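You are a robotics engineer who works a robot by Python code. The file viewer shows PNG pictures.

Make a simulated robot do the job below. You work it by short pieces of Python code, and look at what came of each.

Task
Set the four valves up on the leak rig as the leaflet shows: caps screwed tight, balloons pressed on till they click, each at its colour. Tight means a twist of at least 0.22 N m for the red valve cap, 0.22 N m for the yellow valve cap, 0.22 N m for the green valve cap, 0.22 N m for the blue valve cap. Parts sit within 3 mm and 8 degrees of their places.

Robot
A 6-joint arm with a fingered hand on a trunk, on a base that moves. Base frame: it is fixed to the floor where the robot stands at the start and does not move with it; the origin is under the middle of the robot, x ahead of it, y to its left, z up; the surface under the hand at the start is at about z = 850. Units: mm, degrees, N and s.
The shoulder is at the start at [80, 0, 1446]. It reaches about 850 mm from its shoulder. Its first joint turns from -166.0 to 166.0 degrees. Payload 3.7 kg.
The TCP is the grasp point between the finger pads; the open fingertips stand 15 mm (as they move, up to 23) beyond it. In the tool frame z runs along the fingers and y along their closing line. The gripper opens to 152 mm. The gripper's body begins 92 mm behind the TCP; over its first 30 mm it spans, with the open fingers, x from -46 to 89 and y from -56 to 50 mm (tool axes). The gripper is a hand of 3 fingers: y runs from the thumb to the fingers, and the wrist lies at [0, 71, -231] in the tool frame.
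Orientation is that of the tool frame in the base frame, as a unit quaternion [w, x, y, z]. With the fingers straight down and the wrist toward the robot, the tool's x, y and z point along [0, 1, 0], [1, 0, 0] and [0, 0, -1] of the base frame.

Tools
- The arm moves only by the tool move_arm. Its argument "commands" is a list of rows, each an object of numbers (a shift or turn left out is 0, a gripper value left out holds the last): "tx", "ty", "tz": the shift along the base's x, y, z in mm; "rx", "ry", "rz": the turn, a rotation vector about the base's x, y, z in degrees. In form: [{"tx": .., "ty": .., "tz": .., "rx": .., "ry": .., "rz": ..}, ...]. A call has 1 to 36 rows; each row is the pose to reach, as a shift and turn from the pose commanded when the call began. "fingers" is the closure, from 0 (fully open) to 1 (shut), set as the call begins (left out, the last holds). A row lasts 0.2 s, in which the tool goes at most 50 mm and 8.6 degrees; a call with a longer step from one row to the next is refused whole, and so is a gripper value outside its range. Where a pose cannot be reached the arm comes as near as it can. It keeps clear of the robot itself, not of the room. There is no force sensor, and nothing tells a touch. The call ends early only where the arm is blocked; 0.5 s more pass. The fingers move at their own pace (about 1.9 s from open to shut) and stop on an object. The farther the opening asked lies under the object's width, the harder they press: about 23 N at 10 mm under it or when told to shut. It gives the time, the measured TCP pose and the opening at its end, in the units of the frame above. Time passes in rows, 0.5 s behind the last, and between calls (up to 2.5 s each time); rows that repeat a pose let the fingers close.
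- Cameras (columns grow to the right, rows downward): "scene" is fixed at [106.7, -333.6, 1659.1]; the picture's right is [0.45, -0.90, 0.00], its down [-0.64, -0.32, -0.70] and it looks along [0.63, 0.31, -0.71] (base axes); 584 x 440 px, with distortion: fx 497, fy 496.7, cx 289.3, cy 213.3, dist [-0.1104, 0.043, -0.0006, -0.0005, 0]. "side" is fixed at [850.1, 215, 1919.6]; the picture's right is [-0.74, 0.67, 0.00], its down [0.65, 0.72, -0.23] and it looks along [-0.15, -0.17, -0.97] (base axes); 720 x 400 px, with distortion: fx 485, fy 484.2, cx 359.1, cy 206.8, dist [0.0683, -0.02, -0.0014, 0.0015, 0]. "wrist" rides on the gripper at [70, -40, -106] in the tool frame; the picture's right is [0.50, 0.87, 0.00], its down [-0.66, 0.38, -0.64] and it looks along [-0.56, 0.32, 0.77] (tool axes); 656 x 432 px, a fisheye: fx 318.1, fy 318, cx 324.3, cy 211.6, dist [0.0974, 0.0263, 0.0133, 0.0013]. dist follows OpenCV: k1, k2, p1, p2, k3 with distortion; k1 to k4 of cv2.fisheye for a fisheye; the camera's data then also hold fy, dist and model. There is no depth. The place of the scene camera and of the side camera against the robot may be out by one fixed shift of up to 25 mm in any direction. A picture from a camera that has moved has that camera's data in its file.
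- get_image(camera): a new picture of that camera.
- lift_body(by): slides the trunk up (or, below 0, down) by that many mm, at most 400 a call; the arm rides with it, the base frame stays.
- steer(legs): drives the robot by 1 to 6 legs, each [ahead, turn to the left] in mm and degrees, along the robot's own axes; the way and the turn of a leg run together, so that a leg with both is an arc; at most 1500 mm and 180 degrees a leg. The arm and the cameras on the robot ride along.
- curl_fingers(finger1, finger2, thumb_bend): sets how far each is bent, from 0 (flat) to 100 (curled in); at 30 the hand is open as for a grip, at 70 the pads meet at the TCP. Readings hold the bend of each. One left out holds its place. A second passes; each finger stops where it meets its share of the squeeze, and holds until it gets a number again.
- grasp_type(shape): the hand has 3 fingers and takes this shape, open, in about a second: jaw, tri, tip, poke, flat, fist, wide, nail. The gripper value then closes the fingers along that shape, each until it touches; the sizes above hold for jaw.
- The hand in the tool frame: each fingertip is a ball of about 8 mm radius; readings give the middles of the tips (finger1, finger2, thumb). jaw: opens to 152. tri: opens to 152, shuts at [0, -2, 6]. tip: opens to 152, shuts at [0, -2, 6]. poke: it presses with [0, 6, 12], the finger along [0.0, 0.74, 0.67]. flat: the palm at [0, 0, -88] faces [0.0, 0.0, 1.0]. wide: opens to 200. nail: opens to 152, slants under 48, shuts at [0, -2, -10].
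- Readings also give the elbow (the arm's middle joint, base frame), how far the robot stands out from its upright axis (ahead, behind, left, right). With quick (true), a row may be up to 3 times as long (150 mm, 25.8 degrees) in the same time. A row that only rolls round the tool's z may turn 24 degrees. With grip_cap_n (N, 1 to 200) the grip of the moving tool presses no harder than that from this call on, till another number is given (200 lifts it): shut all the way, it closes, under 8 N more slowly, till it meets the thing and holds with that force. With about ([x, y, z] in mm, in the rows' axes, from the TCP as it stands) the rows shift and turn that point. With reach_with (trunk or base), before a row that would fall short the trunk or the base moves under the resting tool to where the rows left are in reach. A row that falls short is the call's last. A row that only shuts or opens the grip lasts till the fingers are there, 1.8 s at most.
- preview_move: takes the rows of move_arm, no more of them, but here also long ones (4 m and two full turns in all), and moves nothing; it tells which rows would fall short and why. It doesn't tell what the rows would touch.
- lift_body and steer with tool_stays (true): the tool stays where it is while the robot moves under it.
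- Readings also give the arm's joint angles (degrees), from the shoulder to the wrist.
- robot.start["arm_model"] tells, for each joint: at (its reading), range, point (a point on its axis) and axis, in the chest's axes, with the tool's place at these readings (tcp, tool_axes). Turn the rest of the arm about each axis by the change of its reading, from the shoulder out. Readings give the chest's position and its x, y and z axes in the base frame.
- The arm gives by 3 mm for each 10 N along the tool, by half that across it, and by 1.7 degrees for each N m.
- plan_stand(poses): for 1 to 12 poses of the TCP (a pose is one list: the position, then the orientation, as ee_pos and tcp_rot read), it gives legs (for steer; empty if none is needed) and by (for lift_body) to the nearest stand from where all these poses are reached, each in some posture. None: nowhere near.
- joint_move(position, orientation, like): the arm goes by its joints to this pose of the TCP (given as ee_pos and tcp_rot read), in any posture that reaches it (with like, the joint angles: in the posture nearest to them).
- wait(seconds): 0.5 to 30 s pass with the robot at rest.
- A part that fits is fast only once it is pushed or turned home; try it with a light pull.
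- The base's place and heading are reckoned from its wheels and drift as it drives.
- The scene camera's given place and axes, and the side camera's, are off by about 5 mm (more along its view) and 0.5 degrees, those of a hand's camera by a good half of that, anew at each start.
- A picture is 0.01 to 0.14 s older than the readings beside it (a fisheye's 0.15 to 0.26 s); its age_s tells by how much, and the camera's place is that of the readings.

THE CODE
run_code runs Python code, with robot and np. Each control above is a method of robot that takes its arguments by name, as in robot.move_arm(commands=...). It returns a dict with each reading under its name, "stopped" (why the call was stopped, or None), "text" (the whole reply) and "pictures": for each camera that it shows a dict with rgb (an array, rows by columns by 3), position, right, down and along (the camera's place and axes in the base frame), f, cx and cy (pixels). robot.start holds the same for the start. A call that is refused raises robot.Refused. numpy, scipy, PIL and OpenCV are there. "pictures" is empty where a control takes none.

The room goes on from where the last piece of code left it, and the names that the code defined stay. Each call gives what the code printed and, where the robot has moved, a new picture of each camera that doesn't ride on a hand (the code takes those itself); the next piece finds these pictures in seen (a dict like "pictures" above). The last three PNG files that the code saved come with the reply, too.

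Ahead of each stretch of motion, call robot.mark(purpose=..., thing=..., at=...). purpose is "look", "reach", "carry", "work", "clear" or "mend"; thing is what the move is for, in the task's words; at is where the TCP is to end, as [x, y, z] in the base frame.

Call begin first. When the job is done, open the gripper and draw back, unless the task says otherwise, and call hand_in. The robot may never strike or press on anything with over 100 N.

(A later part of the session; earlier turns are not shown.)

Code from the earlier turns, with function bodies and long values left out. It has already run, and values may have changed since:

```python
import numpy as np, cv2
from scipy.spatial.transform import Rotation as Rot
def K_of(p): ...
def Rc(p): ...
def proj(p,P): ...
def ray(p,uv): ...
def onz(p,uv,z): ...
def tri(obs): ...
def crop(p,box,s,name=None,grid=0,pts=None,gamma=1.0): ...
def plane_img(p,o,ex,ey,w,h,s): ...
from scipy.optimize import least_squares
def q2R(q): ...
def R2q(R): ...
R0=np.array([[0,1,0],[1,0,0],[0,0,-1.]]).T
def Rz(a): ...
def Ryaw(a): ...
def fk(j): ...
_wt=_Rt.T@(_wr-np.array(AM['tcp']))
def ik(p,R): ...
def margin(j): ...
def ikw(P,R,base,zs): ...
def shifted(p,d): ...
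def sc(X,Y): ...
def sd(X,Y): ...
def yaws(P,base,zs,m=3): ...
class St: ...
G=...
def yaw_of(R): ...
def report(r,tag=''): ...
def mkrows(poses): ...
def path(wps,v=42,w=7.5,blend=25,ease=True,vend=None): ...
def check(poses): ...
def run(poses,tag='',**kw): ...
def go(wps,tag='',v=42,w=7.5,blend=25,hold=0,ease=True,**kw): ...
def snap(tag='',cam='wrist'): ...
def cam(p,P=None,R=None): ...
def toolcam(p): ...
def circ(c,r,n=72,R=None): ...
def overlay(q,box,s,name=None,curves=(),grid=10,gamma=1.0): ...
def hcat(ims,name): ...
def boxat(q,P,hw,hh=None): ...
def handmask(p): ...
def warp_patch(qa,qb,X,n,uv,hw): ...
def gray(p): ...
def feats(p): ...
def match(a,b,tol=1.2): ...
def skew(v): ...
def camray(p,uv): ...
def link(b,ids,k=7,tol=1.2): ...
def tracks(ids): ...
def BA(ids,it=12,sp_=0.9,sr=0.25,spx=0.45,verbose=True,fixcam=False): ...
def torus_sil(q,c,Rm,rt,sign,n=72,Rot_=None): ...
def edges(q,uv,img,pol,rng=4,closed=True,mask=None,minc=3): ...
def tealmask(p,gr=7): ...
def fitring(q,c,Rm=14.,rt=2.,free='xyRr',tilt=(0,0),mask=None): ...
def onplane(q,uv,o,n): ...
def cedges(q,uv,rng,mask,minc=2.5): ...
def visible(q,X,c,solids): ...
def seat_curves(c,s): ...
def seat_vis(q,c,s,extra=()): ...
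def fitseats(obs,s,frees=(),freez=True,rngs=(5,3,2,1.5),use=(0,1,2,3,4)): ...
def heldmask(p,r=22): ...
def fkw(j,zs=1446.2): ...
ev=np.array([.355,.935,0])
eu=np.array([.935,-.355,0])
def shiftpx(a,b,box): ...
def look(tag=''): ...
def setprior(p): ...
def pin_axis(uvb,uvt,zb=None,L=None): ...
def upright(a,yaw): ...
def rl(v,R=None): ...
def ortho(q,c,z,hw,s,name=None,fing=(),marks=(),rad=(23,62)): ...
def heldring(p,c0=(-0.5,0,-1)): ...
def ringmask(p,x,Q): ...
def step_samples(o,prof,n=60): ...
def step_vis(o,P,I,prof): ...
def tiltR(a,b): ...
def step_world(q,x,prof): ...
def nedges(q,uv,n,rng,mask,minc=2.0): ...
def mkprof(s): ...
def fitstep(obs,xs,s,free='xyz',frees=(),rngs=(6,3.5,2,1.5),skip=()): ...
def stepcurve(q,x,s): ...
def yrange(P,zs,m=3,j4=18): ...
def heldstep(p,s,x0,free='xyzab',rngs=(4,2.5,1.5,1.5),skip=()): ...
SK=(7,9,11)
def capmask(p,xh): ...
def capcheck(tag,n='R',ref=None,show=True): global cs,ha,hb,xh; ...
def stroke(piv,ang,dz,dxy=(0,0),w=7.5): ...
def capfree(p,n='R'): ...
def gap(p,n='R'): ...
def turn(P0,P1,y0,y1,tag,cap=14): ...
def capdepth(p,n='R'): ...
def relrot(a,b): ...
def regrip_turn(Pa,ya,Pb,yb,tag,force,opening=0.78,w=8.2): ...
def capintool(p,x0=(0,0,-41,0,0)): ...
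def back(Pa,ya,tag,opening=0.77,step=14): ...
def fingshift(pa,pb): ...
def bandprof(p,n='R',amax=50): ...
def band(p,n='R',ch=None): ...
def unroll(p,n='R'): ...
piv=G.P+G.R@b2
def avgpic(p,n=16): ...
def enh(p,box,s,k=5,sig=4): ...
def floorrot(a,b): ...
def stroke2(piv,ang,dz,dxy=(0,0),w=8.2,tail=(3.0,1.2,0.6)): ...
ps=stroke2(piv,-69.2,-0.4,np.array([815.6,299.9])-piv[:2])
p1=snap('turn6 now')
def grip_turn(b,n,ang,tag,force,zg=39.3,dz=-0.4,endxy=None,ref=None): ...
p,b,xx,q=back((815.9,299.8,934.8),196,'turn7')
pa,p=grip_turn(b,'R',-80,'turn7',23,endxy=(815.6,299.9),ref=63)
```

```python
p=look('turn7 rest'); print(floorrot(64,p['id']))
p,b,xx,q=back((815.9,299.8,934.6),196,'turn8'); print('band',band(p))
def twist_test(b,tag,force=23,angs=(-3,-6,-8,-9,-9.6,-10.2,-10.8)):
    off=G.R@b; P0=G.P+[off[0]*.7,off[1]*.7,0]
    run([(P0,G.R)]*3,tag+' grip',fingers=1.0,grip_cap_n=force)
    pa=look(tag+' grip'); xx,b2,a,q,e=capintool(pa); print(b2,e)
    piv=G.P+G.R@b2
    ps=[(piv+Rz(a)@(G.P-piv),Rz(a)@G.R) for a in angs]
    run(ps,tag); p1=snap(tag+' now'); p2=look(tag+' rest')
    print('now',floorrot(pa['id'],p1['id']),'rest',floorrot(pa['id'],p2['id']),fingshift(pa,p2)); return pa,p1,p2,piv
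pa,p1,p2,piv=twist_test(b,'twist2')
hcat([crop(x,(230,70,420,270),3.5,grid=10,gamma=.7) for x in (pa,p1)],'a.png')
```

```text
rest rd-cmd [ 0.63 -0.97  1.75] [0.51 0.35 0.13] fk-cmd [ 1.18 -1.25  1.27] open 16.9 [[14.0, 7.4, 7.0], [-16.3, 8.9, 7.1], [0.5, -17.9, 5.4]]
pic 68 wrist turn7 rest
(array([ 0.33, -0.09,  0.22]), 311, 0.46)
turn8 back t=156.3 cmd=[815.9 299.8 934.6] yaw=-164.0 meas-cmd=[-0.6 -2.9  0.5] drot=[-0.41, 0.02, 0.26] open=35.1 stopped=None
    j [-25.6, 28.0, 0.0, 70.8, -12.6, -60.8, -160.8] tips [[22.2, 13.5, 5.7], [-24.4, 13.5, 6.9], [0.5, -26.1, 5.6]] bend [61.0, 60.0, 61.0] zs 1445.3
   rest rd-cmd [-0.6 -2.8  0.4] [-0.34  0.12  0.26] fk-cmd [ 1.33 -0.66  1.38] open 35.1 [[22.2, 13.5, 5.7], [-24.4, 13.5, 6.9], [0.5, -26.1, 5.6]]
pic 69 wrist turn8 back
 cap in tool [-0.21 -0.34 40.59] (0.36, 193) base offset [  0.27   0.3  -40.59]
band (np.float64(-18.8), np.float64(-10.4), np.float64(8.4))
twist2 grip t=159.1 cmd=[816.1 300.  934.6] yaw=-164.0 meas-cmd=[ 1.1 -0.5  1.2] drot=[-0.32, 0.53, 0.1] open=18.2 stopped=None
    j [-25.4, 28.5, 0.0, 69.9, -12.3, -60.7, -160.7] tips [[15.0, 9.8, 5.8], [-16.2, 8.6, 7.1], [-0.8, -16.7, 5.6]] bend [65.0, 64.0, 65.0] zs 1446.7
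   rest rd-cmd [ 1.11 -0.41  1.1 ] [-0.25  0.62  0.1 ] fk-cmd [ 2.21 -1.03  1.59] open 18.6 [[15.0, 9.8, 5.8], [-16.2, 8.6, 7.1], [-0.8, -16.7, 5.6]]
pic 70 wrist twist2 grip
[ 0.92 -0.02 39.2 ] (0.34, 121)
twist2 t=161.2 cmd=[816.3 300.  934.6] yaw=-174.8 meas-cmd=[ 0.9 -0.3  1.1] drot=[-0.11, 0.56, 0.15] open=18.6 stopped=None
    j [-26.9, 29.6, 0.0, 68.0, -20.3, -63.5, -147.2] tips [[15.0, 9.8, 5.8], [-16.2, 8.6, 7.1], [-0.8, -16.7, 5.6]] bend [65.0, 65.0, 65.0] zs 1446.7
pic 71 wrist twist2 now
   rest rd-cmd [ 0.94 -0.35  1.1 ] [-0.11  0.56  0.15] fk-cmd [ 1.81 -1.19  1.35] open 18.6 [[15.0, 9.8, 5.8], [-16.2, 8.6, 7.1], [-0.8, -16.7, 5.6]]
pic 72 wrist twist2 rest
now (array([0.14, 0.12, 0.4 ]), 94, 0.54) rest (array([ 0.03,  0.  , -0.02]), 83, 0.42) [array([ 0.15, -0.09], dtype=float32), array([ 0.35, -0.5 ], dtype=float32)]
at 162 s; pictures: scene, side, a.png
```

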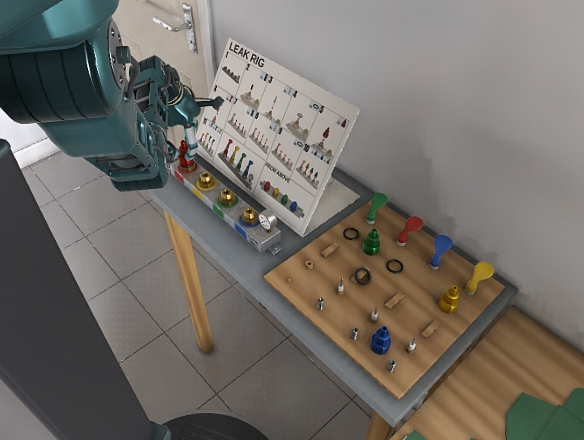

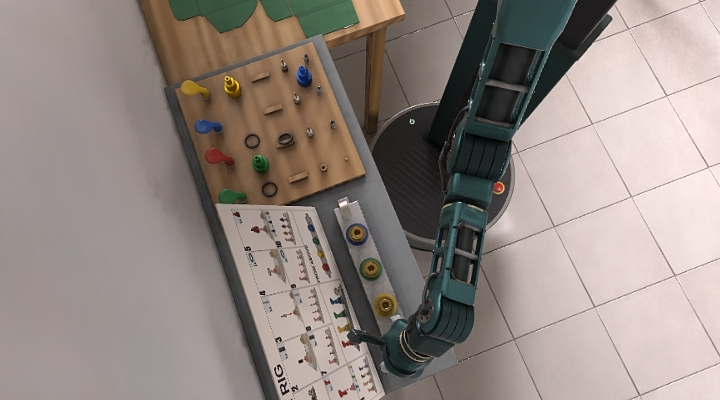

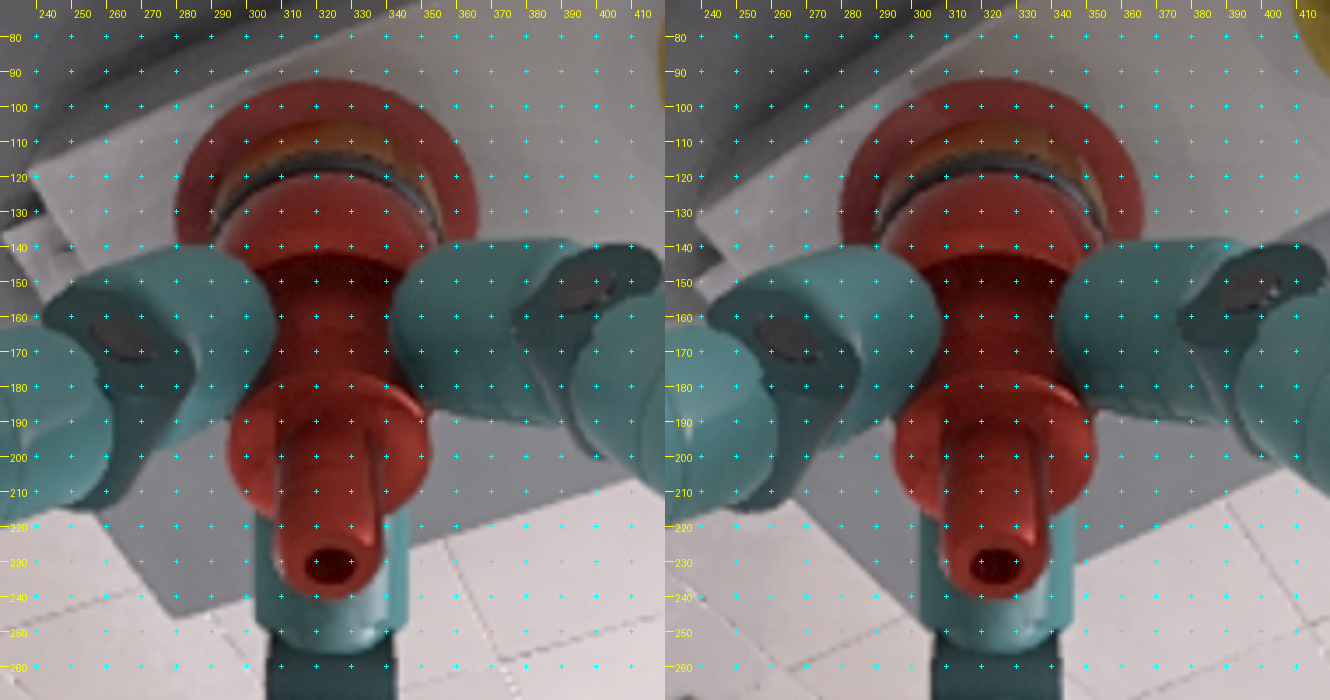

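```python
ps=stroke2(piv,-73.2,-0.4,np.array([815.6,299.9])-piv[:2]); print(check(ps))
run(ps,'turn8'); p1=snap('turn8 now'); p=look('turn8')
print(floorrot(63,p1['id']),floorrot(64,p['id']),band(p),fingshift(G.pics[70],p))
hcat([crop(x,(230,70,420,270),3.5,grid=10,gamma=.7) for x in (G.pics[70],p)],'a.png')
def Rtilt(y,t): return Ryaw(y)@Rot.from_euler('x',t,degrees=True).as_matrix()
def yrange2(P,zs,t,m=2.5,j4=14):
    az=np.degrees(np.arctan2(P[1]-30,P[0]-369)); ok=[]
    for y in np.arange(az+178,az-178,-2):
        j=ikw(P,Rtilt(y,t),G.base,zs); good=j is not None and margin(j)>=m and j[3]>=j4
        if good: ok.append(y)
        elif ok: break
    return (round(min(ok)),round(max(ok))) if ok else None
print(Rtilt(0,-5)@_wt,Rtilt(0,5)@_wt)
for n in 'RYGB':
    for t in (0,-4,-8,4,8):
        print(n,t,{zs:yrange2(G.seat[n]+[0,0,31],zs,t) for zs in (1478,1446,1420,1390,1360)})
```

```text
[ 34.  43.  43.  39.  36.  33.  30.  28.  25.  19. -99. -99.]
turn8 t=164.7 cmd=[816.4 300.3 934.2] yaw=112.0 meas-cmd=[ 1.1 -0.4  1.3] drot=[0.65, 0.24, -0.1] open=18.6 stopped=None
    j [-30.5, 53.7, 0.0, 20.0, -37.5, -87.2, -67.3] tips [[15.0, 9.0, 6.3], [-16.2, 8.6, 7.1], [-0.8, -16.7, 5.6]] bend [65.0, 65.0, 65.0] zs 1447.8
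pic 73 wrist turn8 now
   rest rd-cmd [ 1.05 -0.27  1.3 ] [ 0.65  0.24 -0.1 ] fk-cmd [ 0.82 -0.59  2.28] open 18.6 [[15.0, 9.0, 6.3], [-16.2, 8.6, 7.1], [-0.8, -16.7, 5.6]]
pic 74 wrist turn8
(array([ 0.32, -0.01,  0.12]), 220, 0.86) (array([ 0.36, -0.16,  0.18]), 213, 1.16) (np.float64(-18.05), np.float64(-10.55), np.float64(7.5)) [array([-1.96, -0.95], dtype=float32), array([ 2.19, -1.19], dtype=float32)]
[ 50.34  -0.02 235.78] [ 90.52  -0.02 223.46]
R 0 {1478: (127, 203), 1446: (113, 203), 1420: (101, 201), 1390: (89, 201), 1360: (101, 201)}
R -4 {1478: (125, 203), 1446: (105, 201), 1420: (89, 201), 1390: (71, 201), 1360: (101, 199)}
R -8 {1478: (119, 201), 1446: (91, 201), 1420: (65, 201), 1390: (85, 201), 1360: (103, 199)}
R 4 {1478: (131, 203), 1446: (117, 203), 1420: (109, 201), 1390: (99, 201), 1360: (89, 201)}
R 8 {1478: (133, 203), 1446: (123, 203), 1420: (115, 203), 1390: (105, 201), 1360: (99, 201)}
Y 0 {1478: (61, 197), 1446: (87, 195), 1420: (99, 195), 1390: (109, 195), 1360: (119, 193)}
Y -4 {1478: (-145, 195), 1446: (87, 195), 1420: (99, 195), 1390: (109, 193), 1360: (119, 193)}
Y -8 {1478: (61, 195), 1446: (85, 195), 1420: (99, 193), 1390: (109, 193), 1360: (119, 193)}
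Y 4 {1478: (79, 197), 1446: (87, 197), 1420: (101, 195), 1390: (109, 195), 1360: (117, 193)}
Y 8 {1478: (91, 197), 1446: (77, 197), 1420: (101, 197), 1390: (109, 195), 1360: (117, 195)}
G 0 {1478: (85, 189), 1446: (97, 187), 1420: (105, 187), 1390: (113, 185), 1360: (121, 185)}
G -4 {1478: (83, 187), 1446: (95, 187), 1420: (105, 187), 1390: (113, 185), 1360: (123, 185)}
G -8 {1478: (81, 187), 1446: (95, 187), 1420: (103, 185), 1390: (113, 185), 1360: (125, 185)}
G 4 {1478: (87, 189), 1446: (97, 189), 1420: (105, 187), 1390: (113, 187), 1360: (119, 185)}
G 8 {1478: (89, 189), 1446: (99, 189), 1420: (105, 189), 1390: (111, 187), 1360: (117, 187)}
B 0 {1478: (85, 179), 1446: (93, 177), 1420: (101, 177), 1390: (109, 175), 1360: (117, 175)}
B -4 {1478: (83, 177), 1446: (93, 177), 1420: (101, 177), 1390: (111, 175), 1360: (121, 175)}
B -8 {1478: (79, 177), 1446: (91, 177), 1420: (101, 175), 1390: (111, 175), 1360: (123, 173)}
B 4 {1478: (87, 179), 1446: (95, 179), 1420: (101, 177), 1390: (109, 177), 1360: (115, 175)}
B 8 {1478: (87, 179), 1446: (95, 179), 1420: (101, 179), 1390: (107, 177), 1360: (113, 177)}
at 165 s; pictures: scene, side, a.png
```

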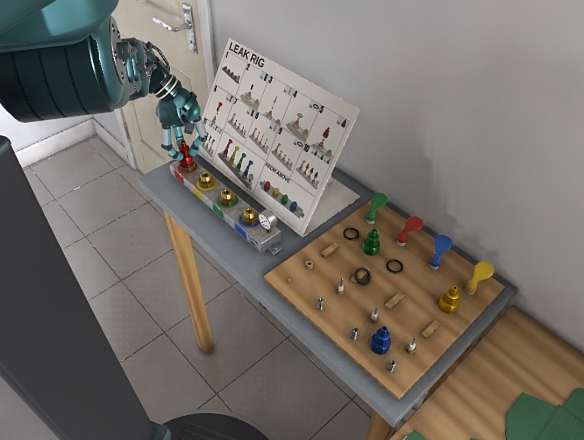

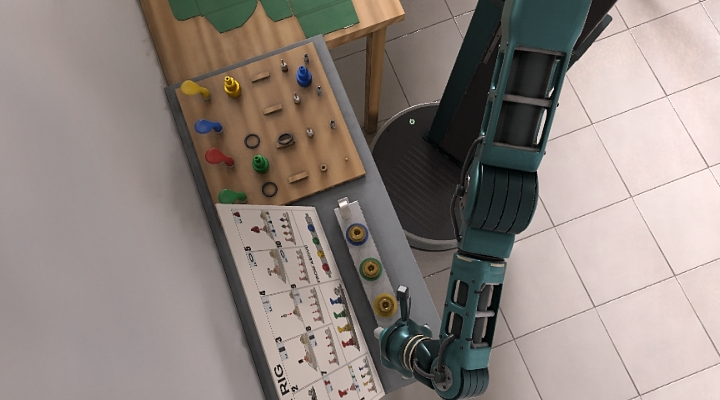

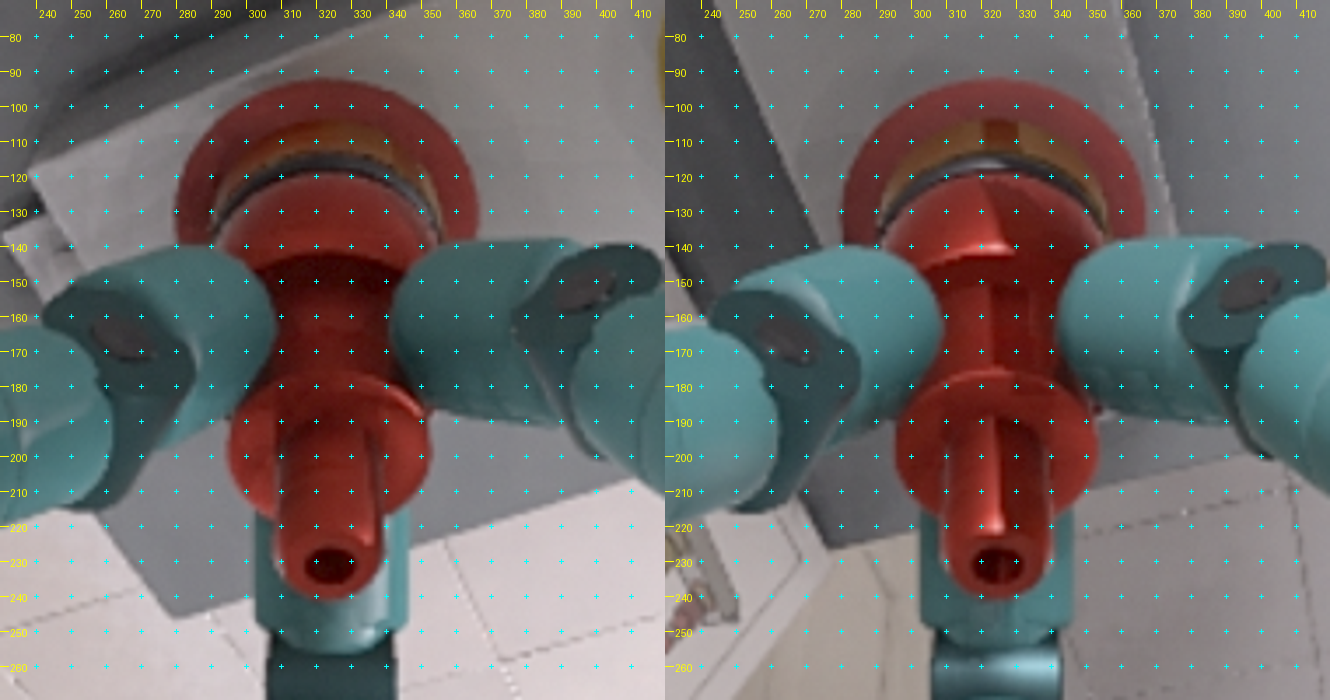

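```python
p=G.pics[74]; crop(p,(0,0,656,432),2,'a.png')
```

```text
at 165 s; pictures: a.png
```

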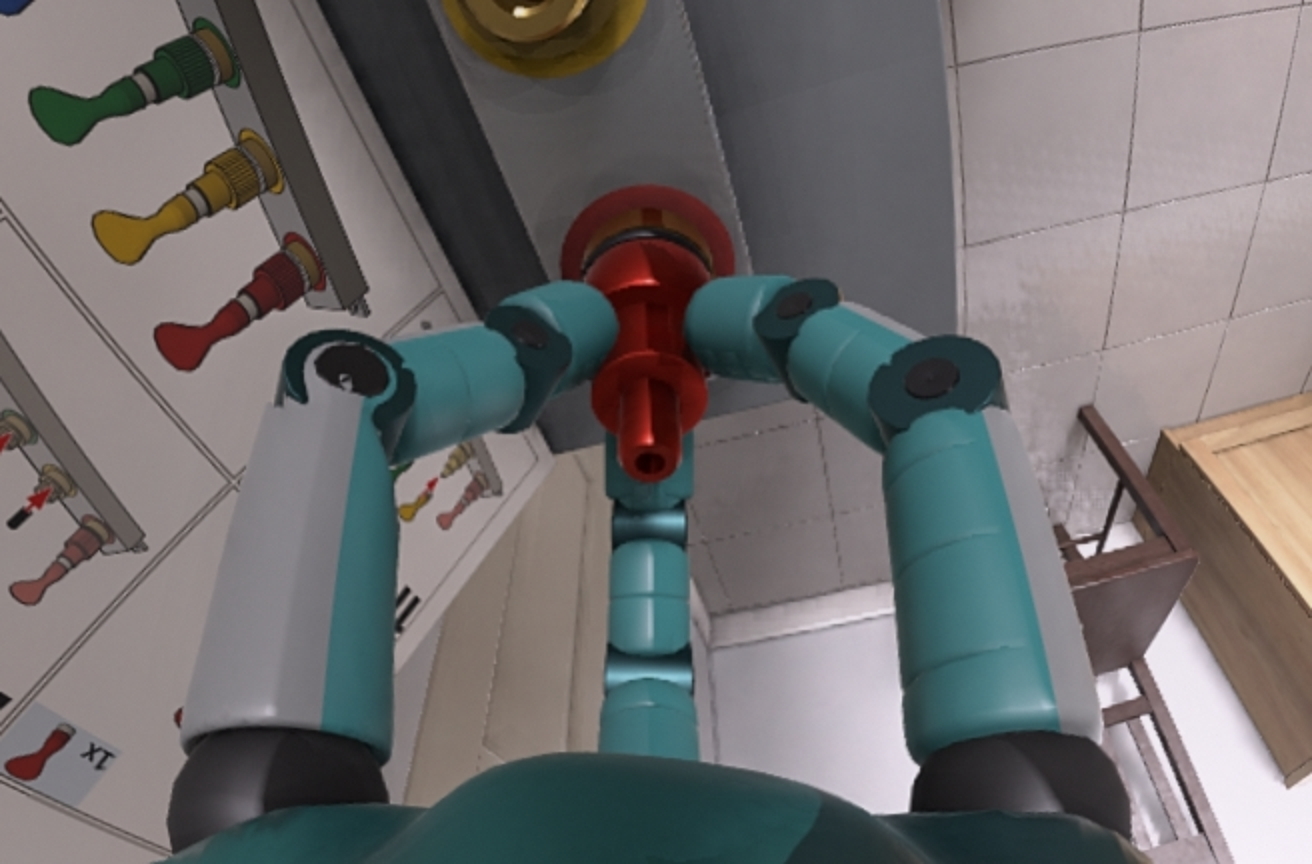

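```python
for p in G.pics[46:]: print(p['id'],p['tag'],np.round(p['cmdP'],1),round(yaw_of(p['cmdR'])%360,1),p['rd']['opening'],end=' | ')
print()
p0=snap('R before release'); print(floorrot(74,p0['id']))
robot.mark(purpose='work',thing='red valve cap',at=[816.4,300.3,934.2])
run([(G.P.copy(),G.R.copy())],'R release',fingers=0.77)
p1=snap('R released'); print('unwind',floorrot(p0['id'],p1['id']), band(p1))
print(G.log[-2][3]['joint angles'],G.log[-1][3]['joint angles'])
hcat([crop(p,(260,70,390,260),5,gamma=.7) for p in (p0,p1)],'a.png')
```

```text
46 turn1 [814.6 298.7 936.2] 118.0 20.1 | 47 back1 [815.1 300.5 936. ] 196.0 33.2 | 48 grip2 [815.  299.4 935.3] 196.0 17.2 | 49 turn2 [815.2 300.4 934.3] 116.0 17.2 | 50 press [815.2 300.4 930.3] 116.0 17.2 | 51 pull [815.2 300.4 938.5] 116.0 16.8 | 52 turn3 [815.2 300.4 933.8] 116.0 18.5 | 53 turn4 back [815.  299.6 934.3] 196.0 33.7 | 54 turn4 grip [815.7 299.7 935.7] 196.0 18.6 | 55 turn4 [815.8 301.4 935.2] 116.0 18.6 | 56 turn5 back [815.5 299.7 935.2] 196.0 33.9 | 57 turn5 grip [815.7 299.5 935.2] 196.0 18.0 | 58 turn5 [815.3 301.4 934.7] 116.0 17.7 | 59 turn6 back [815.5 299.7 935.2] 196.0 36.1 | 60 turn6 grip [816.  299.9 935.2] 196.0 18.7 | 61 twist now [816.  300.1 935.2] 185.2 18.7 | 62 twist rest [816.  300.1 935.2] 185.2 18.3 | 63 turn6 now [815.4 300.9 934.8] 116.0 18.3 | 64 turn6 [815.4 300.9 934.8] 116.0 18.6 | 65 turn7 back [815.9 299.8 934.8] 196.0 34.0 | 66 turn7 grip [816.2 299.2 934.8] 196.0 16.8 | 67 turn7 [815.4 301.3 934.4] 116.0 16.9 | 68 turn7 rest [815.4 301.3 934.4] 116.0 16.9 | 69 turn8 back [815.9 299.8 934.6] 196.0 35.1 | 70 twist2 grip [816.1 300.  934.6] 196.0 18.6 | 71 twist2 now [816.3 300.  934.6] 185.2 18.6 | 72 twist2 rest [816.3 300.  934.6] 185.2 18.6 | 73 turn8 now [816.4 300.3 934.2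] 112.0 18.6 | 74 turn8 [816.4 300.3 934.2] 112.0 18.6 | 
pic 75 wrist R before release
(array([ 0., -0.,  0.]), 789, 0.02)
R release t=166.6 cmd=[816.4 300.3 934.2] yaw=112.0 meas-cmd=[-0.7 -2.4  0. ] drot=[0.18, 0.27, 0.01] open=34.9 stopped=None
    j [-30.6, 53.9, 0.0, 19.7, -37.9, -87.4, -67.3] tips [[22.4, 13.3, 6.1], [-23.5, 11.9, 6.0], [-0.1, -25.5, 6.2]] bend [61.0, 61.0, 61.0] zs 1446.6
pic 76 wrist R released
unwind (array([-0.41,  0.  ,  0.05]), 303, 0.5) (np.float64(-18.5), np.float64(-10.9), np.float64(7.6))
[-30.5, 53.8, 0.0, 19.9, -37.6, -87.1, -67.3] [-30.6, 53.9, 0.0, 19.7, -37.9, -87.4, -67.3]
at 167 s; pictures: scene, side, a.png
```

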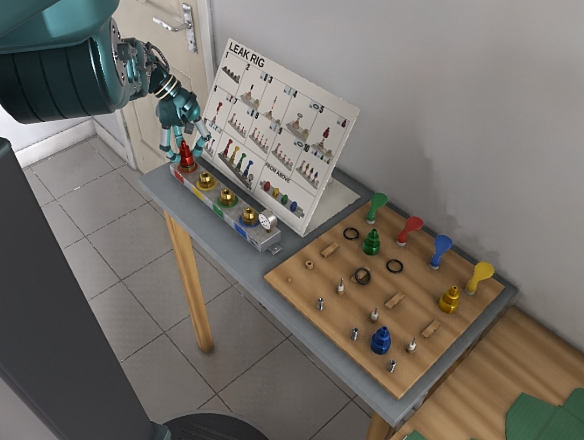

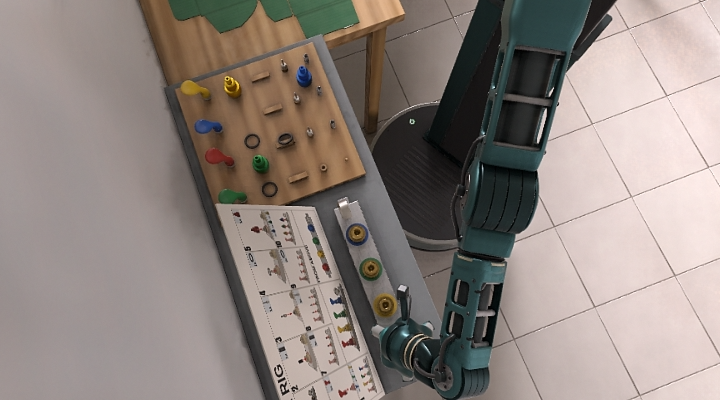

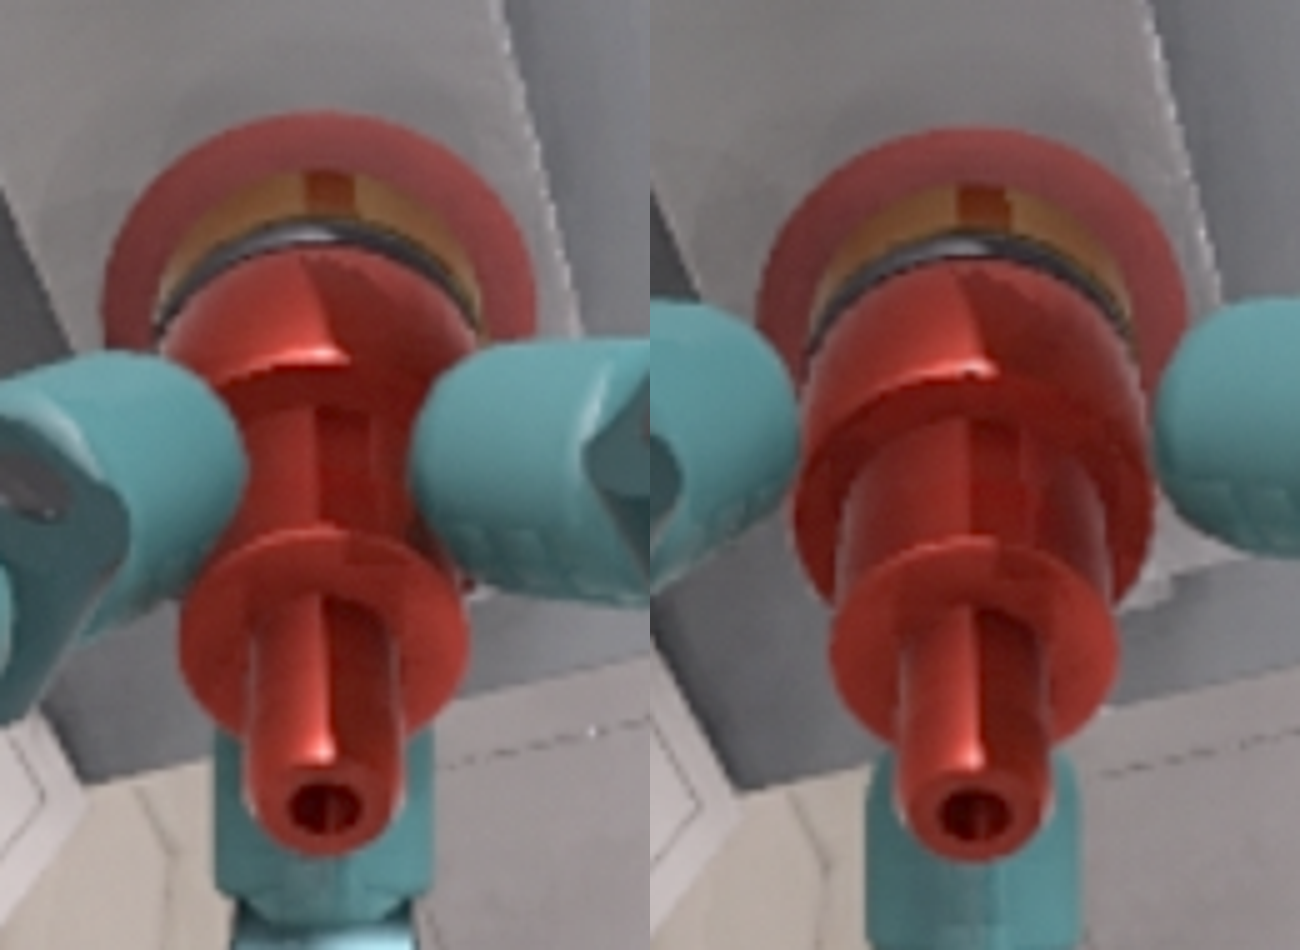

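```python
def back2(Pa,ya,tag,step=16,**kw):
    y0=yaw_of(G.R)%360; Pa=np.array(Pa,float)
    n=int(np.ceil((ya-y0-6)/step)); ps=[(G.P.copy(),Ryaw(y0+(ya-y0-6)*k/n)) for k in range(1,n+1)]+[(Pa,Ryaw(ya))]
    run(ps,tag+' back',**kw); p=look(tag+' back')
    xx,b,a,q,e=capintool(p); print(' cap in tool',b,e,'base offset',G.R@b); return p,b,xx,q
p,b,xx,q=back2([815.9,299.8,934.4],196,'turn9'); print('band',band(p))
for i in (47,53,56,59,65,69): print(i,band(G.pics[i]))
hcat([crop(G.pics[i],(285,85,365,150),5,gamma=.6) for i in (59,69,p['id'])],'a.png')
```

```text
turn9 back t=168.3 cmd=[815.9 299.8 934.4] yaw=-164.0 meas-cmd=[ 2.3 -0.9  1.2] drot=[-0.41, 0.02, -0.06] open=34.9 stopped=None
    j [-25.5, 28.3, 0.0, 70.2, -12.7, -60.5, -160.5] tips [[22.4, 13.3, 6.1], [-23.5, 11.9, 6.0], [-0.1, -25.5, 6.2]] bend [61.0, 61.0, 61.0] zs 1446.6
   rest rd-cmd [ 2.4 -0.9  1.4] [-0.27  0.21 -0.15] fk-cmd [ 2.65 -1.46  1.66] open 34.9 [[22.4, 13.3, 6.1], [-23.5, 11.9, 6.0], [-0.1, -25.5, 6.2]]
pic 77 wrist turn9 back
 cap in tool [-1.16  1.12 40.93] (0.33, 174) base offset [ -1.39   0.8  -40.93]
band (np.float64(-18.65), np.float64(-11.05), np.float64(7.6))
47 (np.float64(-19.0), np.float64(-8.7), np.float64(10.3))
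53 (np.float64(-18.85), np.float64(-9.4), np.float64(9.45))
56 (np.float64(-18.95), np.float64(-9.6), np.float64(9.35))
59 (np.float64(-19.15), np.float64(-10.0), np.float64(9.15))
65 (np.float64(-18.85), np.float64(-10.35), np.float64(8.5))
69 (np.float64(-18.8), np.float64(-10.4), np.float64(8.4))
at 169 s; pictures: scene, side, a.png
```

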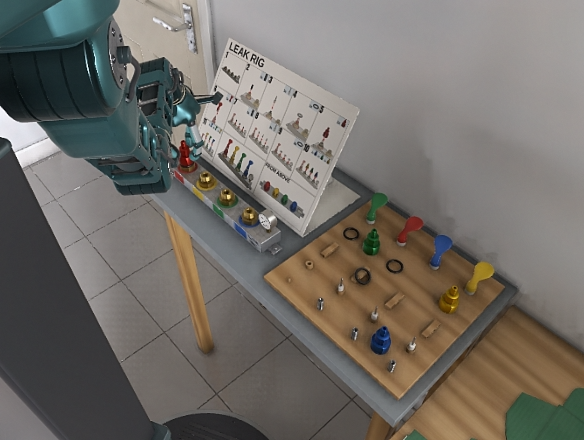

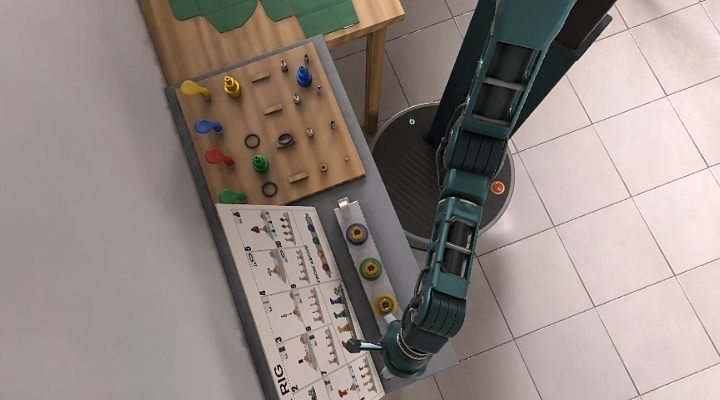

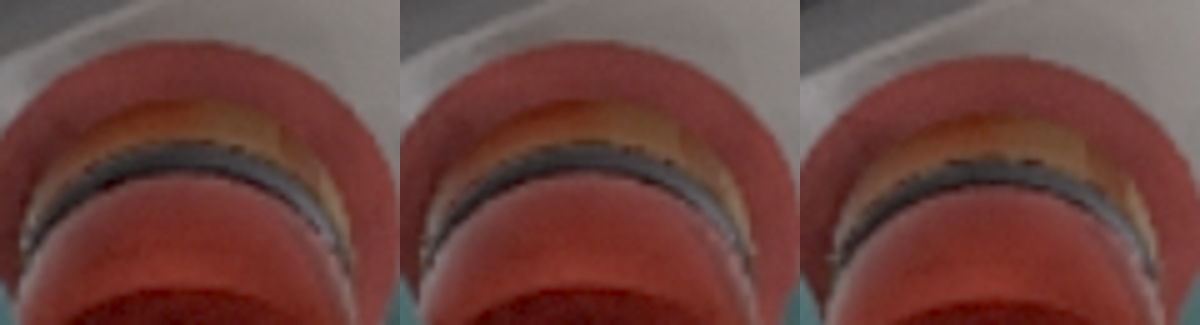

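```python
pa,pe=grip_turn(b,'R',-80,'turn9',23,endxy=(815.0,301.3),ref=64)
hcat([crop(G.pics[i],(285,85,365,150),5,gamma=.6) for i in (58,68,pe['id'])],'a.png')
for t,P,R,r in G.log:
    if t.startswith('turn') and abs(yaw_of(R)%360-116)<1: print(t,r['joint angles'],np.round(np.degrees(Rot.from_matrix(q2R(r['tcp_rot'])@R.T).as_rotvec()),2),r['fingertips'])
```

```text
turn9 grip t=170.5 cmd=[814.9 300.4 933.3] yaw=-164.0 meas-cmd=[ 1.7 -2.   0.8] drot=[-0.3, 0.37, -0.15] open=19.0 stopped=None
    j [-25.6, 28.1, 0.0, 70.4, -12.8, -60.9, -160.2] tips [[14.5, 8.2, 7.3], [-16.2, 8.5, 7.4], [0.0, -18.6, 5.4]] bend [66.0, 64.0, 64.0] zs 1446.6
pic 78 wrist turn9 grip
 gripped: cap in tool [-0.63 -1.04 39.95] (0.26, 126)
turn9 t=173.4 cmd=[814.  302.  932.9] yaw=116.0 meas-cmd=[ 0.8 -2.   2. ] drot=[0.31, 0.19, 0.24] open=19.8 stopped=None
    j [-31.0, 51.2, 0.0, 25.3, -38.6, -87.5, -71.9] tips [[14.6, 7.9, 6.0], [-16.2, 8.5, 7.4], [0.3, -18.0, 4.6]] bend [66.0, 64.0, 64.0] zs 1447.4
pic 79 wrist turn9
 end: cap in tool [-0.79 -1.11 39.29] (0.38, 125) band [-18.2, -10.95, 7.25]
 twist against free stroke (array([ 0.25, -0.13,  0.71]), 283, 0.75)
turn2 [-30.8, 50.3, 0.0, 28.0, -38.5, -88.8, -73.0] [ 0.2   0.16 -0.12] [[14.6, 8.4, 7.4], [-16.1, 9.2, 7.1], [-0.1, -18.3, 5.9]]
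turn2 rest [-30.8, 50.3, 0.0, 27.9, -38.5, -88.8, -72.9] [ 0.2   0.16 -0.12] [[14.6, 8.4, 7.4], [-16.1, 9.2, 7.1], [-0.1, -18.3, 5.9]]
turn3 [-31.0, 50.4, 0.0, 27.9, -38.5, -88.6, -72.6] [ 0.64 -0.21  0.02] [[12.6, 7.6, 5.9], [-13.0, 8.2, 7.6], [0.1, -19.4, 6.1]]
turn3 rest [-31.0, 50.4, 0.0, 28.0, -38.5, -88.6, -72.6] [ 0.52 -0.23  0.02] [[12.6, 7.6, 5.9], [-13.0, 8.2, 7.6], [0.1, -19.4, 6.1]]
turn4 [-30.9, 51.6, 0.0, 24.9, -38.5, -87.7, -71.6] [ 0.42  0.21 -0.57] [[15.6, 8.1, 7.3], [-14.9, 9.2, 7.0], [0.1, -19.2, 6.2]]
turn4 rest [-30.9, 51.6, 0.0, 24.9, -38.5, -87.8, -71.6] [ 0.2   0.16 -0.35] [[15.6, 8.1, 7.3], [-14.9, 9.2, 7.0], [0.1, -19.2, 6.2]]
turn5 [-30.9, 50.7, 0.0, 27.0, -38.4, -88.5, -72.4] [ 0.45  0.1  -0.23] [[14.8, 9.1, 7.7], [-15.6, 8.8, 7.1], [0.2, -17.5, 5.5]]
turn5 rest [-30.9, 50.8, 0.0, 26.8, -38.4, -88.4, -72.3] [ 0.42  0.21 -0.35] [[14.8, 9.1, 7.7], [-15.6, 8.8, 7.1], [0.2, -17.5, 5.5]]
turn6 [-30.8, 51.5, 0.0, 25.0, -38.5, -87.6, -71.9] [ 0.17  0.27 -0.12] [[15.4, 9.2, 7.5], [-15.8, 8.9, 6.4], [-0.3, -16.5, 5.5]]
turn6 rest [-30.8, 51.5, 0.0, 25.1, -38.5, -87.7, -72.0] [ 0.28  0.3  -0.23] [[15.4, 9.2, 7.5], [-15.8, 8.9, 6.4], [-0.5, -16.6, 4.8]]
turn7 [-30.7, 50.0, 0.0, 28.5, -38.3, -88.7, -73.3] [0.51 0.35 0.24] [[14.0, 7.4, 7.0], [-16.3, 8.9, 7.1], [0.5, -17.9, 5.4]]
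turn7 rest rest [-30.7, 50.0, 0.0, 28.4, -38.3, -88.7, -73.2] [0.51 0.35 0.13] [[14.0, 7.4, 7.0], [-16.3, 8.9, 7.1], [0.5, -17.9, 5.4]]
turn9 [-31.0, 51.2, 0.0, 25.3, -38.6, -87.5, -71.9] [0.31 0.19 0.24] [[14.6, 7.9, 6.0], [-16.2, 8.5, 7.4], [0.3, -18.0, 4.6]]
at 173 s; pictures: scene, side, a.png
```

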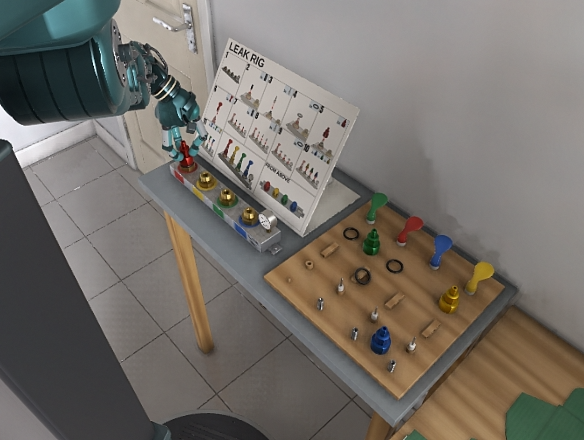

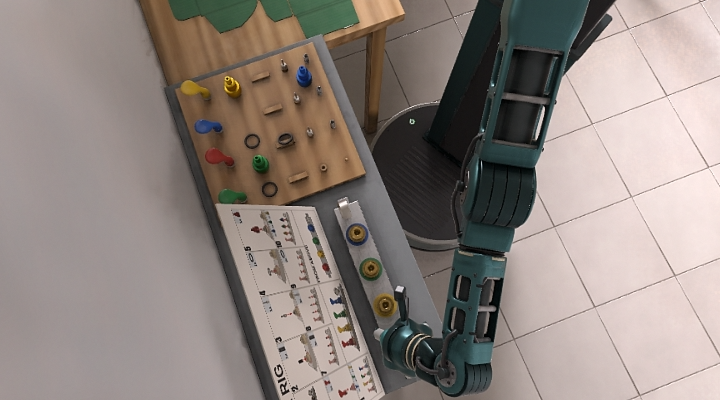

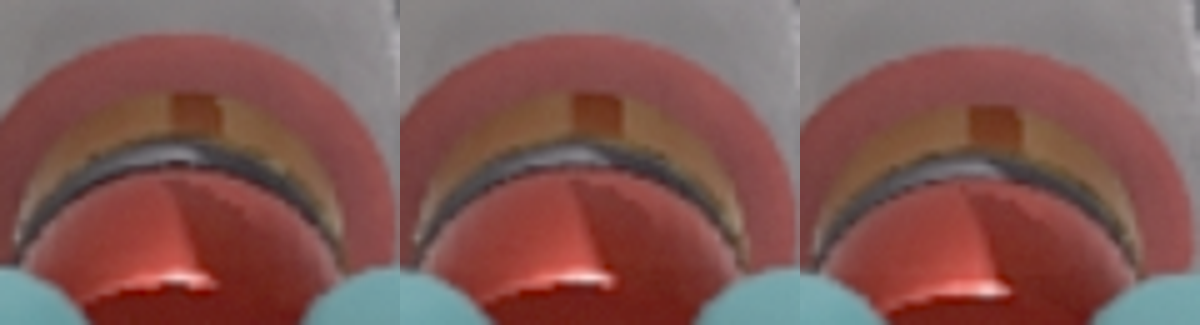

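```python
def release(tag,opening=0.77,n='R'):
    p0=snap(tag+' held'); j0=G.last['joint angles']; r0=q2R(G.last['tcp_rot'])
    run([(G.P.copy(),G.R.copy())],tag+' release',fingers=opening)
    p1=snap(tag+' released'); print(' unwind cam',floorrot(p0['id'],p1['id']),'reading',np.round(np.degrees(Rot.from_matrix(q2R(G.last['tcp_rot'])@r0.T).as_rotvec()),2),'joints',np.round(np.array(G.last['joint angles'])-j0,1),'band',[float(v) for v in band(p1,n)])
    return p0,p1
p0,p1=release('turn9'); print(floorrot(79,p0['id']))
hcat([crop(p,(260,70,390,260),5,gamma=.7) for p in (G.pics[76],p1)],'a.png')
```

```text
pic 80 wrist turn9 held
turn9 release t=175.5 cmd=[814.  302.  932.9] yaw=116.0 meas-cmd=[ 0.1 -1.8  0. ] drot=[0.11, 0.03, 0.02] open=35.3 stopped=None
    j [-31.1, 50.6, 0.0, 26.4, -38.8, -88.0, -72.0] tips [[23.5, 12.4, 5.9], [-21.3, 13.0, 6.2], [0.3, -26.7, 6.0]] bend [61.0, 61.0, 61.0] zs 1446.7
pic 81 wrist turn9 released
 unwind cam (array([-0.38, -0.23, -0.54]), 298, 0.66) reading [-0.2  -0.16 -0.22] joints [-0.1 -0.6  0.   1.1 -0.2 -0.5 -0.1] band [-18.3, -11.05, 7.25]
(array([ 0., -0., -0.]), 734, 0.02)
at 175 s; pictures: scene, side, a.png
```

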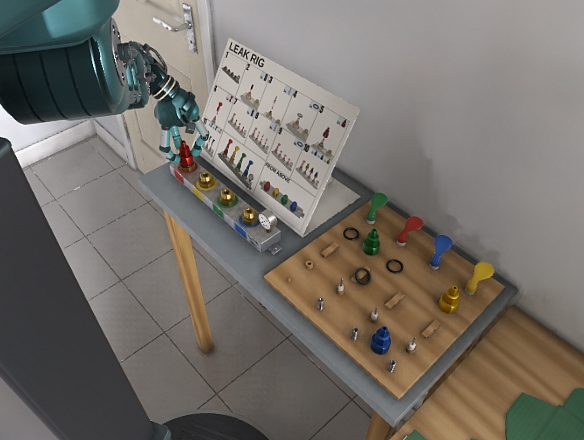

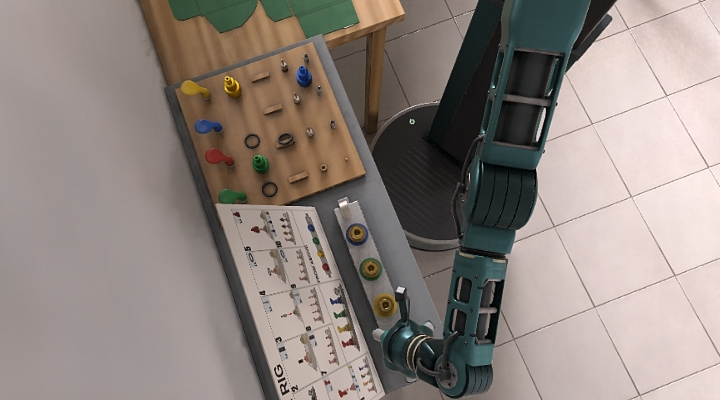

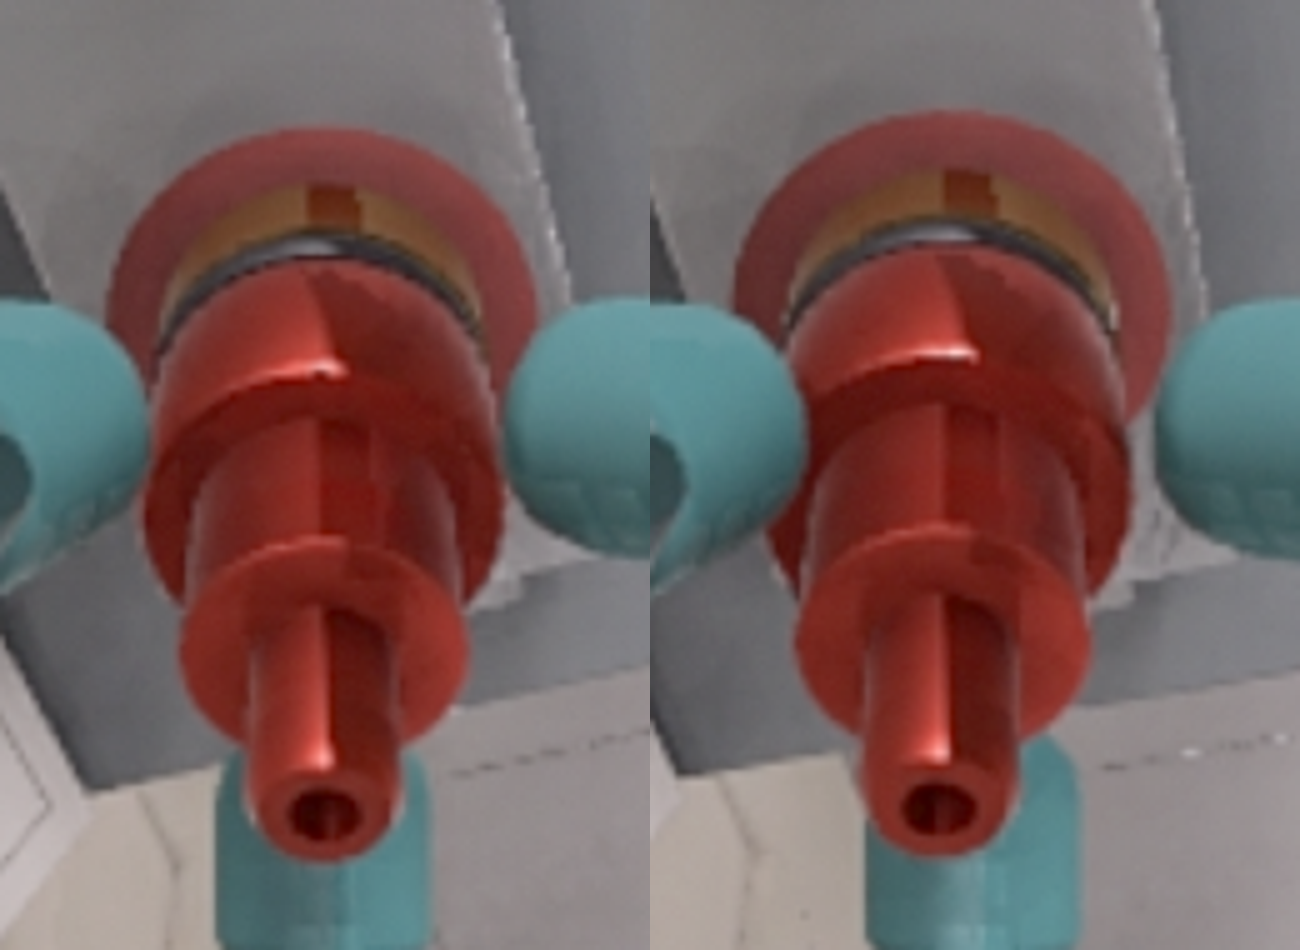

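```python
def stackfit(p,n='R',z0=-10.,prior=0.15,w0=(0,0,0),ecc=False):
    """joint fit of seat arcs and coaxial cap; returns the cap bottom's height over the seat top"""
    q0=cam(p,p['cmdP'],p['cmdR']); xx=capintool(p)[0]; B=p['cmdP']+p['cmdR']@(xx[:3]@R0)
    c=np.r_[B[:2],B[2]-z0]; mask=tealmask(p,9); prof=mkprof(G.cap); rd,zd,rf,zf,rb,rh=G.ss
    def model(x):
        q=dict(q0); Q=Rot.from_rotvec(np.radians(np.array(w0)+[x[4],x[5],0])).as_matrix()
        for k in ('right','down','along'): q[k]=Q@q0[k]
        c=x[:3]; P,T,I,vis=step_world(q,np.r_[c[:2],c[2]+x[3],0,0],prof); vis=vis&~np.isin(I,SK)
        d=q['position']-c; a0=np.arctan2(d[1],d[0]); Ps=[P];Ts=[T];Is=[I];Vs=[vis]
        for k,(r,z,h) in enumerate(((rd,zd,80),(rf,zd,55))):
            a=a0+np.radians(np.linspace(-h,h,60)); Ps.append(c+np.c_[r*np.cos(a),r*np.sin(a),0*a+z]); Ts.append(np.c_[-np.sin(a),np.cos(a),0*a]); Is.append(np.full(60,20+k)); Vs.append(np.ones(60,bool))
        return q,np.concatenate(Ps),np.concatenate(Ts),np.concatenate(Is),np.concatenate(Vs)
    x=np.r_[c,z0,0,0]
    for rng in (3,2,1.5,1.5):
        q,P,T,I,vis=model(x); uv=proj(q,P); tt=proj(q,P+.05*T)-uv; tt/=np.linalg.norm(tt,axis=1)[:,None]; nn=np.c_[tt[:,1],-tt[:,0]]
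        e,ok=nedges(q,uv,nn,rng,mask); ok&=vis
        def res(x):
            q,P,_,_,_=model(x); return np.r_[np.einsum('ni,ni->n',proj(q,P)-e,nn)[ok],x[4:6]/prior*.5]
        o=least_squares(res,x,loss='soft_l1',f_scale=.5); x=o.x
    r=o.fun[:-2]; Io=I[ok]
    return np.round(x,2),{int(k):round(float(np.mean(r[Io==k])),2) for k in np.unique(Io)}
for ids,angs in (((47,53,56,59,65,69,77),(75,235,315,395,475,555,640)),((49,52,55,58,64,68,74,76,80,81),(155,235,315,395,475,555,640,640,720,720))):
    for i,a in zip(ids,angs):
        x,r=stackfit(G.pics[i]); print(i,a,x,r)
```

```text
47 75 [814.39 300.24 904.85  -9.83   0.54   0.25] {0: 0.35, 1: -0.35, 3: -0.1, 4: 0.06, 5: 0.11, 6: -0.01, 8: 0.22, 10: -0.0, 20: -0.05, 21: -0.24}
53 235 [815.12 300.53 906.37 -10.1    0.28   0.3 ] {0: 0.35, 1: -0.23, 2: 0.25, 3: -0.16, 4: 0.12, 5: 0.12, 6: 0.0, 8: 0.04, 10: 0.07, 20: -0.06, 21: -0.15}
56 315 [815.12 300.02 906.14 -10.42   0.16   0.2 ] {0: 0.35, 1: -0.16, 2: 0.03, 3: -0.08, 4: 0.02, 5: 0.1, 6: 0.12, 8: -0.0, 10: 0.07, 20: -0.1, 21: -0.19}
59 395 [815.81 300.82 906.01 -10.76   0.31   0.1 ] {0: 0.31, 1: -0.28, 2: -0.46, 3: 0.02, 4: 0.01, 5: 0.15, 6: 0.27, 8: 0.18, 10: 0.07, 20: -0.07, 21: -0.12}
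65 475 [815.44 299.62 906.4  -11.11   0.16   0.34] {0: 0.29, 1: -0.15, 2: -0.25, 3: -0.01, 4: 0.03, 5: 0.3, 6: 0.07, 8: 0.1, 10: 0.1, 20: -0.11, 21: -0.17}
69 555 [815.27 300.76 905.08 -11.11   0.2    0.33] {0: 0.33, 1: -0.19, 2: -0.3, 3: -0.0, 4: -0.01, 5: 0.08, 6: 0.41, 8: 0.09, 10: 0.06, 20: -0.08, 21: -0.1}
77 640 [813.39 301.47 905.08 -11.7    0.26   0.4 ] {0: 0.34, 1: -0.26, 2: 0.7, 3: 0.06, 4: 0.05, 5: 0.23, 6: 0.25, 8: 0.18, 10: -0.0, 20: -0.02, 21: -0.22}
49 155 [816.48 301.17 904.56  -9.55   0.59  -0.26] {0: 0.32, 1: -0.36, 3: -0.39, 4: 0.04, 5: -0.26, 6: -0.12, 8: 0.2, 10: 0.03, 20: -0.02, 21: -0.16}
52 235 [816.4  298.66 904.68 -10.25   0.95  -0.72] {0: 0.38, 1: -0.44, 3: -0.14, 4: 0.0, 5: -0.6, 6: 0.04, 8: 0.3, 10: 0.01, 20: -0.04, 21: -0.15}
55 315 [816.39 301.39 905.68  -9.97   0.5   -0.23] {0: 0.36, 1: -0.54, 3: -0.39, 4: 0.02, 5: -0.52, 6: 0.04, 8: 0.67, 10: 0.14, 20: -0.08, 21: -0.08}
58 395 [816.3  301.45 905.96 -10.49   0.58  -0.16] {0: 0.25, 1: -0.46, 3: -0.11, 4: -0.01, 5: -0.14, 6: 0.14, 8: 0.49, 10: 0.03, 20: -0.03, 21: -0.1}
64 475 [816.11 301.32 905.62 -10.63   0.45  -0.09] {0: 0.33, 1: -0.71, 3: -0.26, 4: -0.02, 5: 0.17, 6: 0.06, 8: 0.38, 10: 0.11, 20: 0.01, 21: -0.15}
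68 555 [816.23 301.99 906.37 -11.29   0.84  -0.13] {0: 0.37, 1: -0.63, 3: -0.25, 4: 0.01, 5: -0.02, 6: -0.08, 8: 0.44, 10: 0.05, 20: -0.01, 21: -0.2}
74 640 [816.35 301.84 906.01 -11.2    0.7   -0.2 ] {0: 0.36, 1: -0.61, 3: -0.41, 4: 0.03, 5: 0.21, 6: -0.15, 8: 0.59, 10: 0.09, 20: -0.05, 21: -0.1}
76 640 [817.57 302.82 905.44 -11.76   0.46  -0.32] {0: 0.34, 1: -0.33, 2: -0.75, 3: -0.13, 4: 0.12, 5: -0.04, 6: -0.1, 8: 0.56, 10: 0.09, 20: 0.02, 21: -0.2}
80 720 [815.74 302.89 905.41 -11.76   0.64  -0.13] {0: 0.34, 1: -0.48, 3: -0.45, 4: 0.07, 5: 0.01, 6: -0.05, 8: 0.4, 10: -0.06, 20: -0.0, 21: -0.2}
81 720 [816.26 301.06 906.75 -12.32   0.46  -0.6 ] {0: 0.31, 1: -0.29, 2: -0.39, 3: -0.11, 4: -0.02, 5: 0.11, 6: -0.08, 8: 0.32, 10: 0.04, 20: 0.01, 21: -0.21}
at 175 s; pictures: none, as the robot has not moved
```

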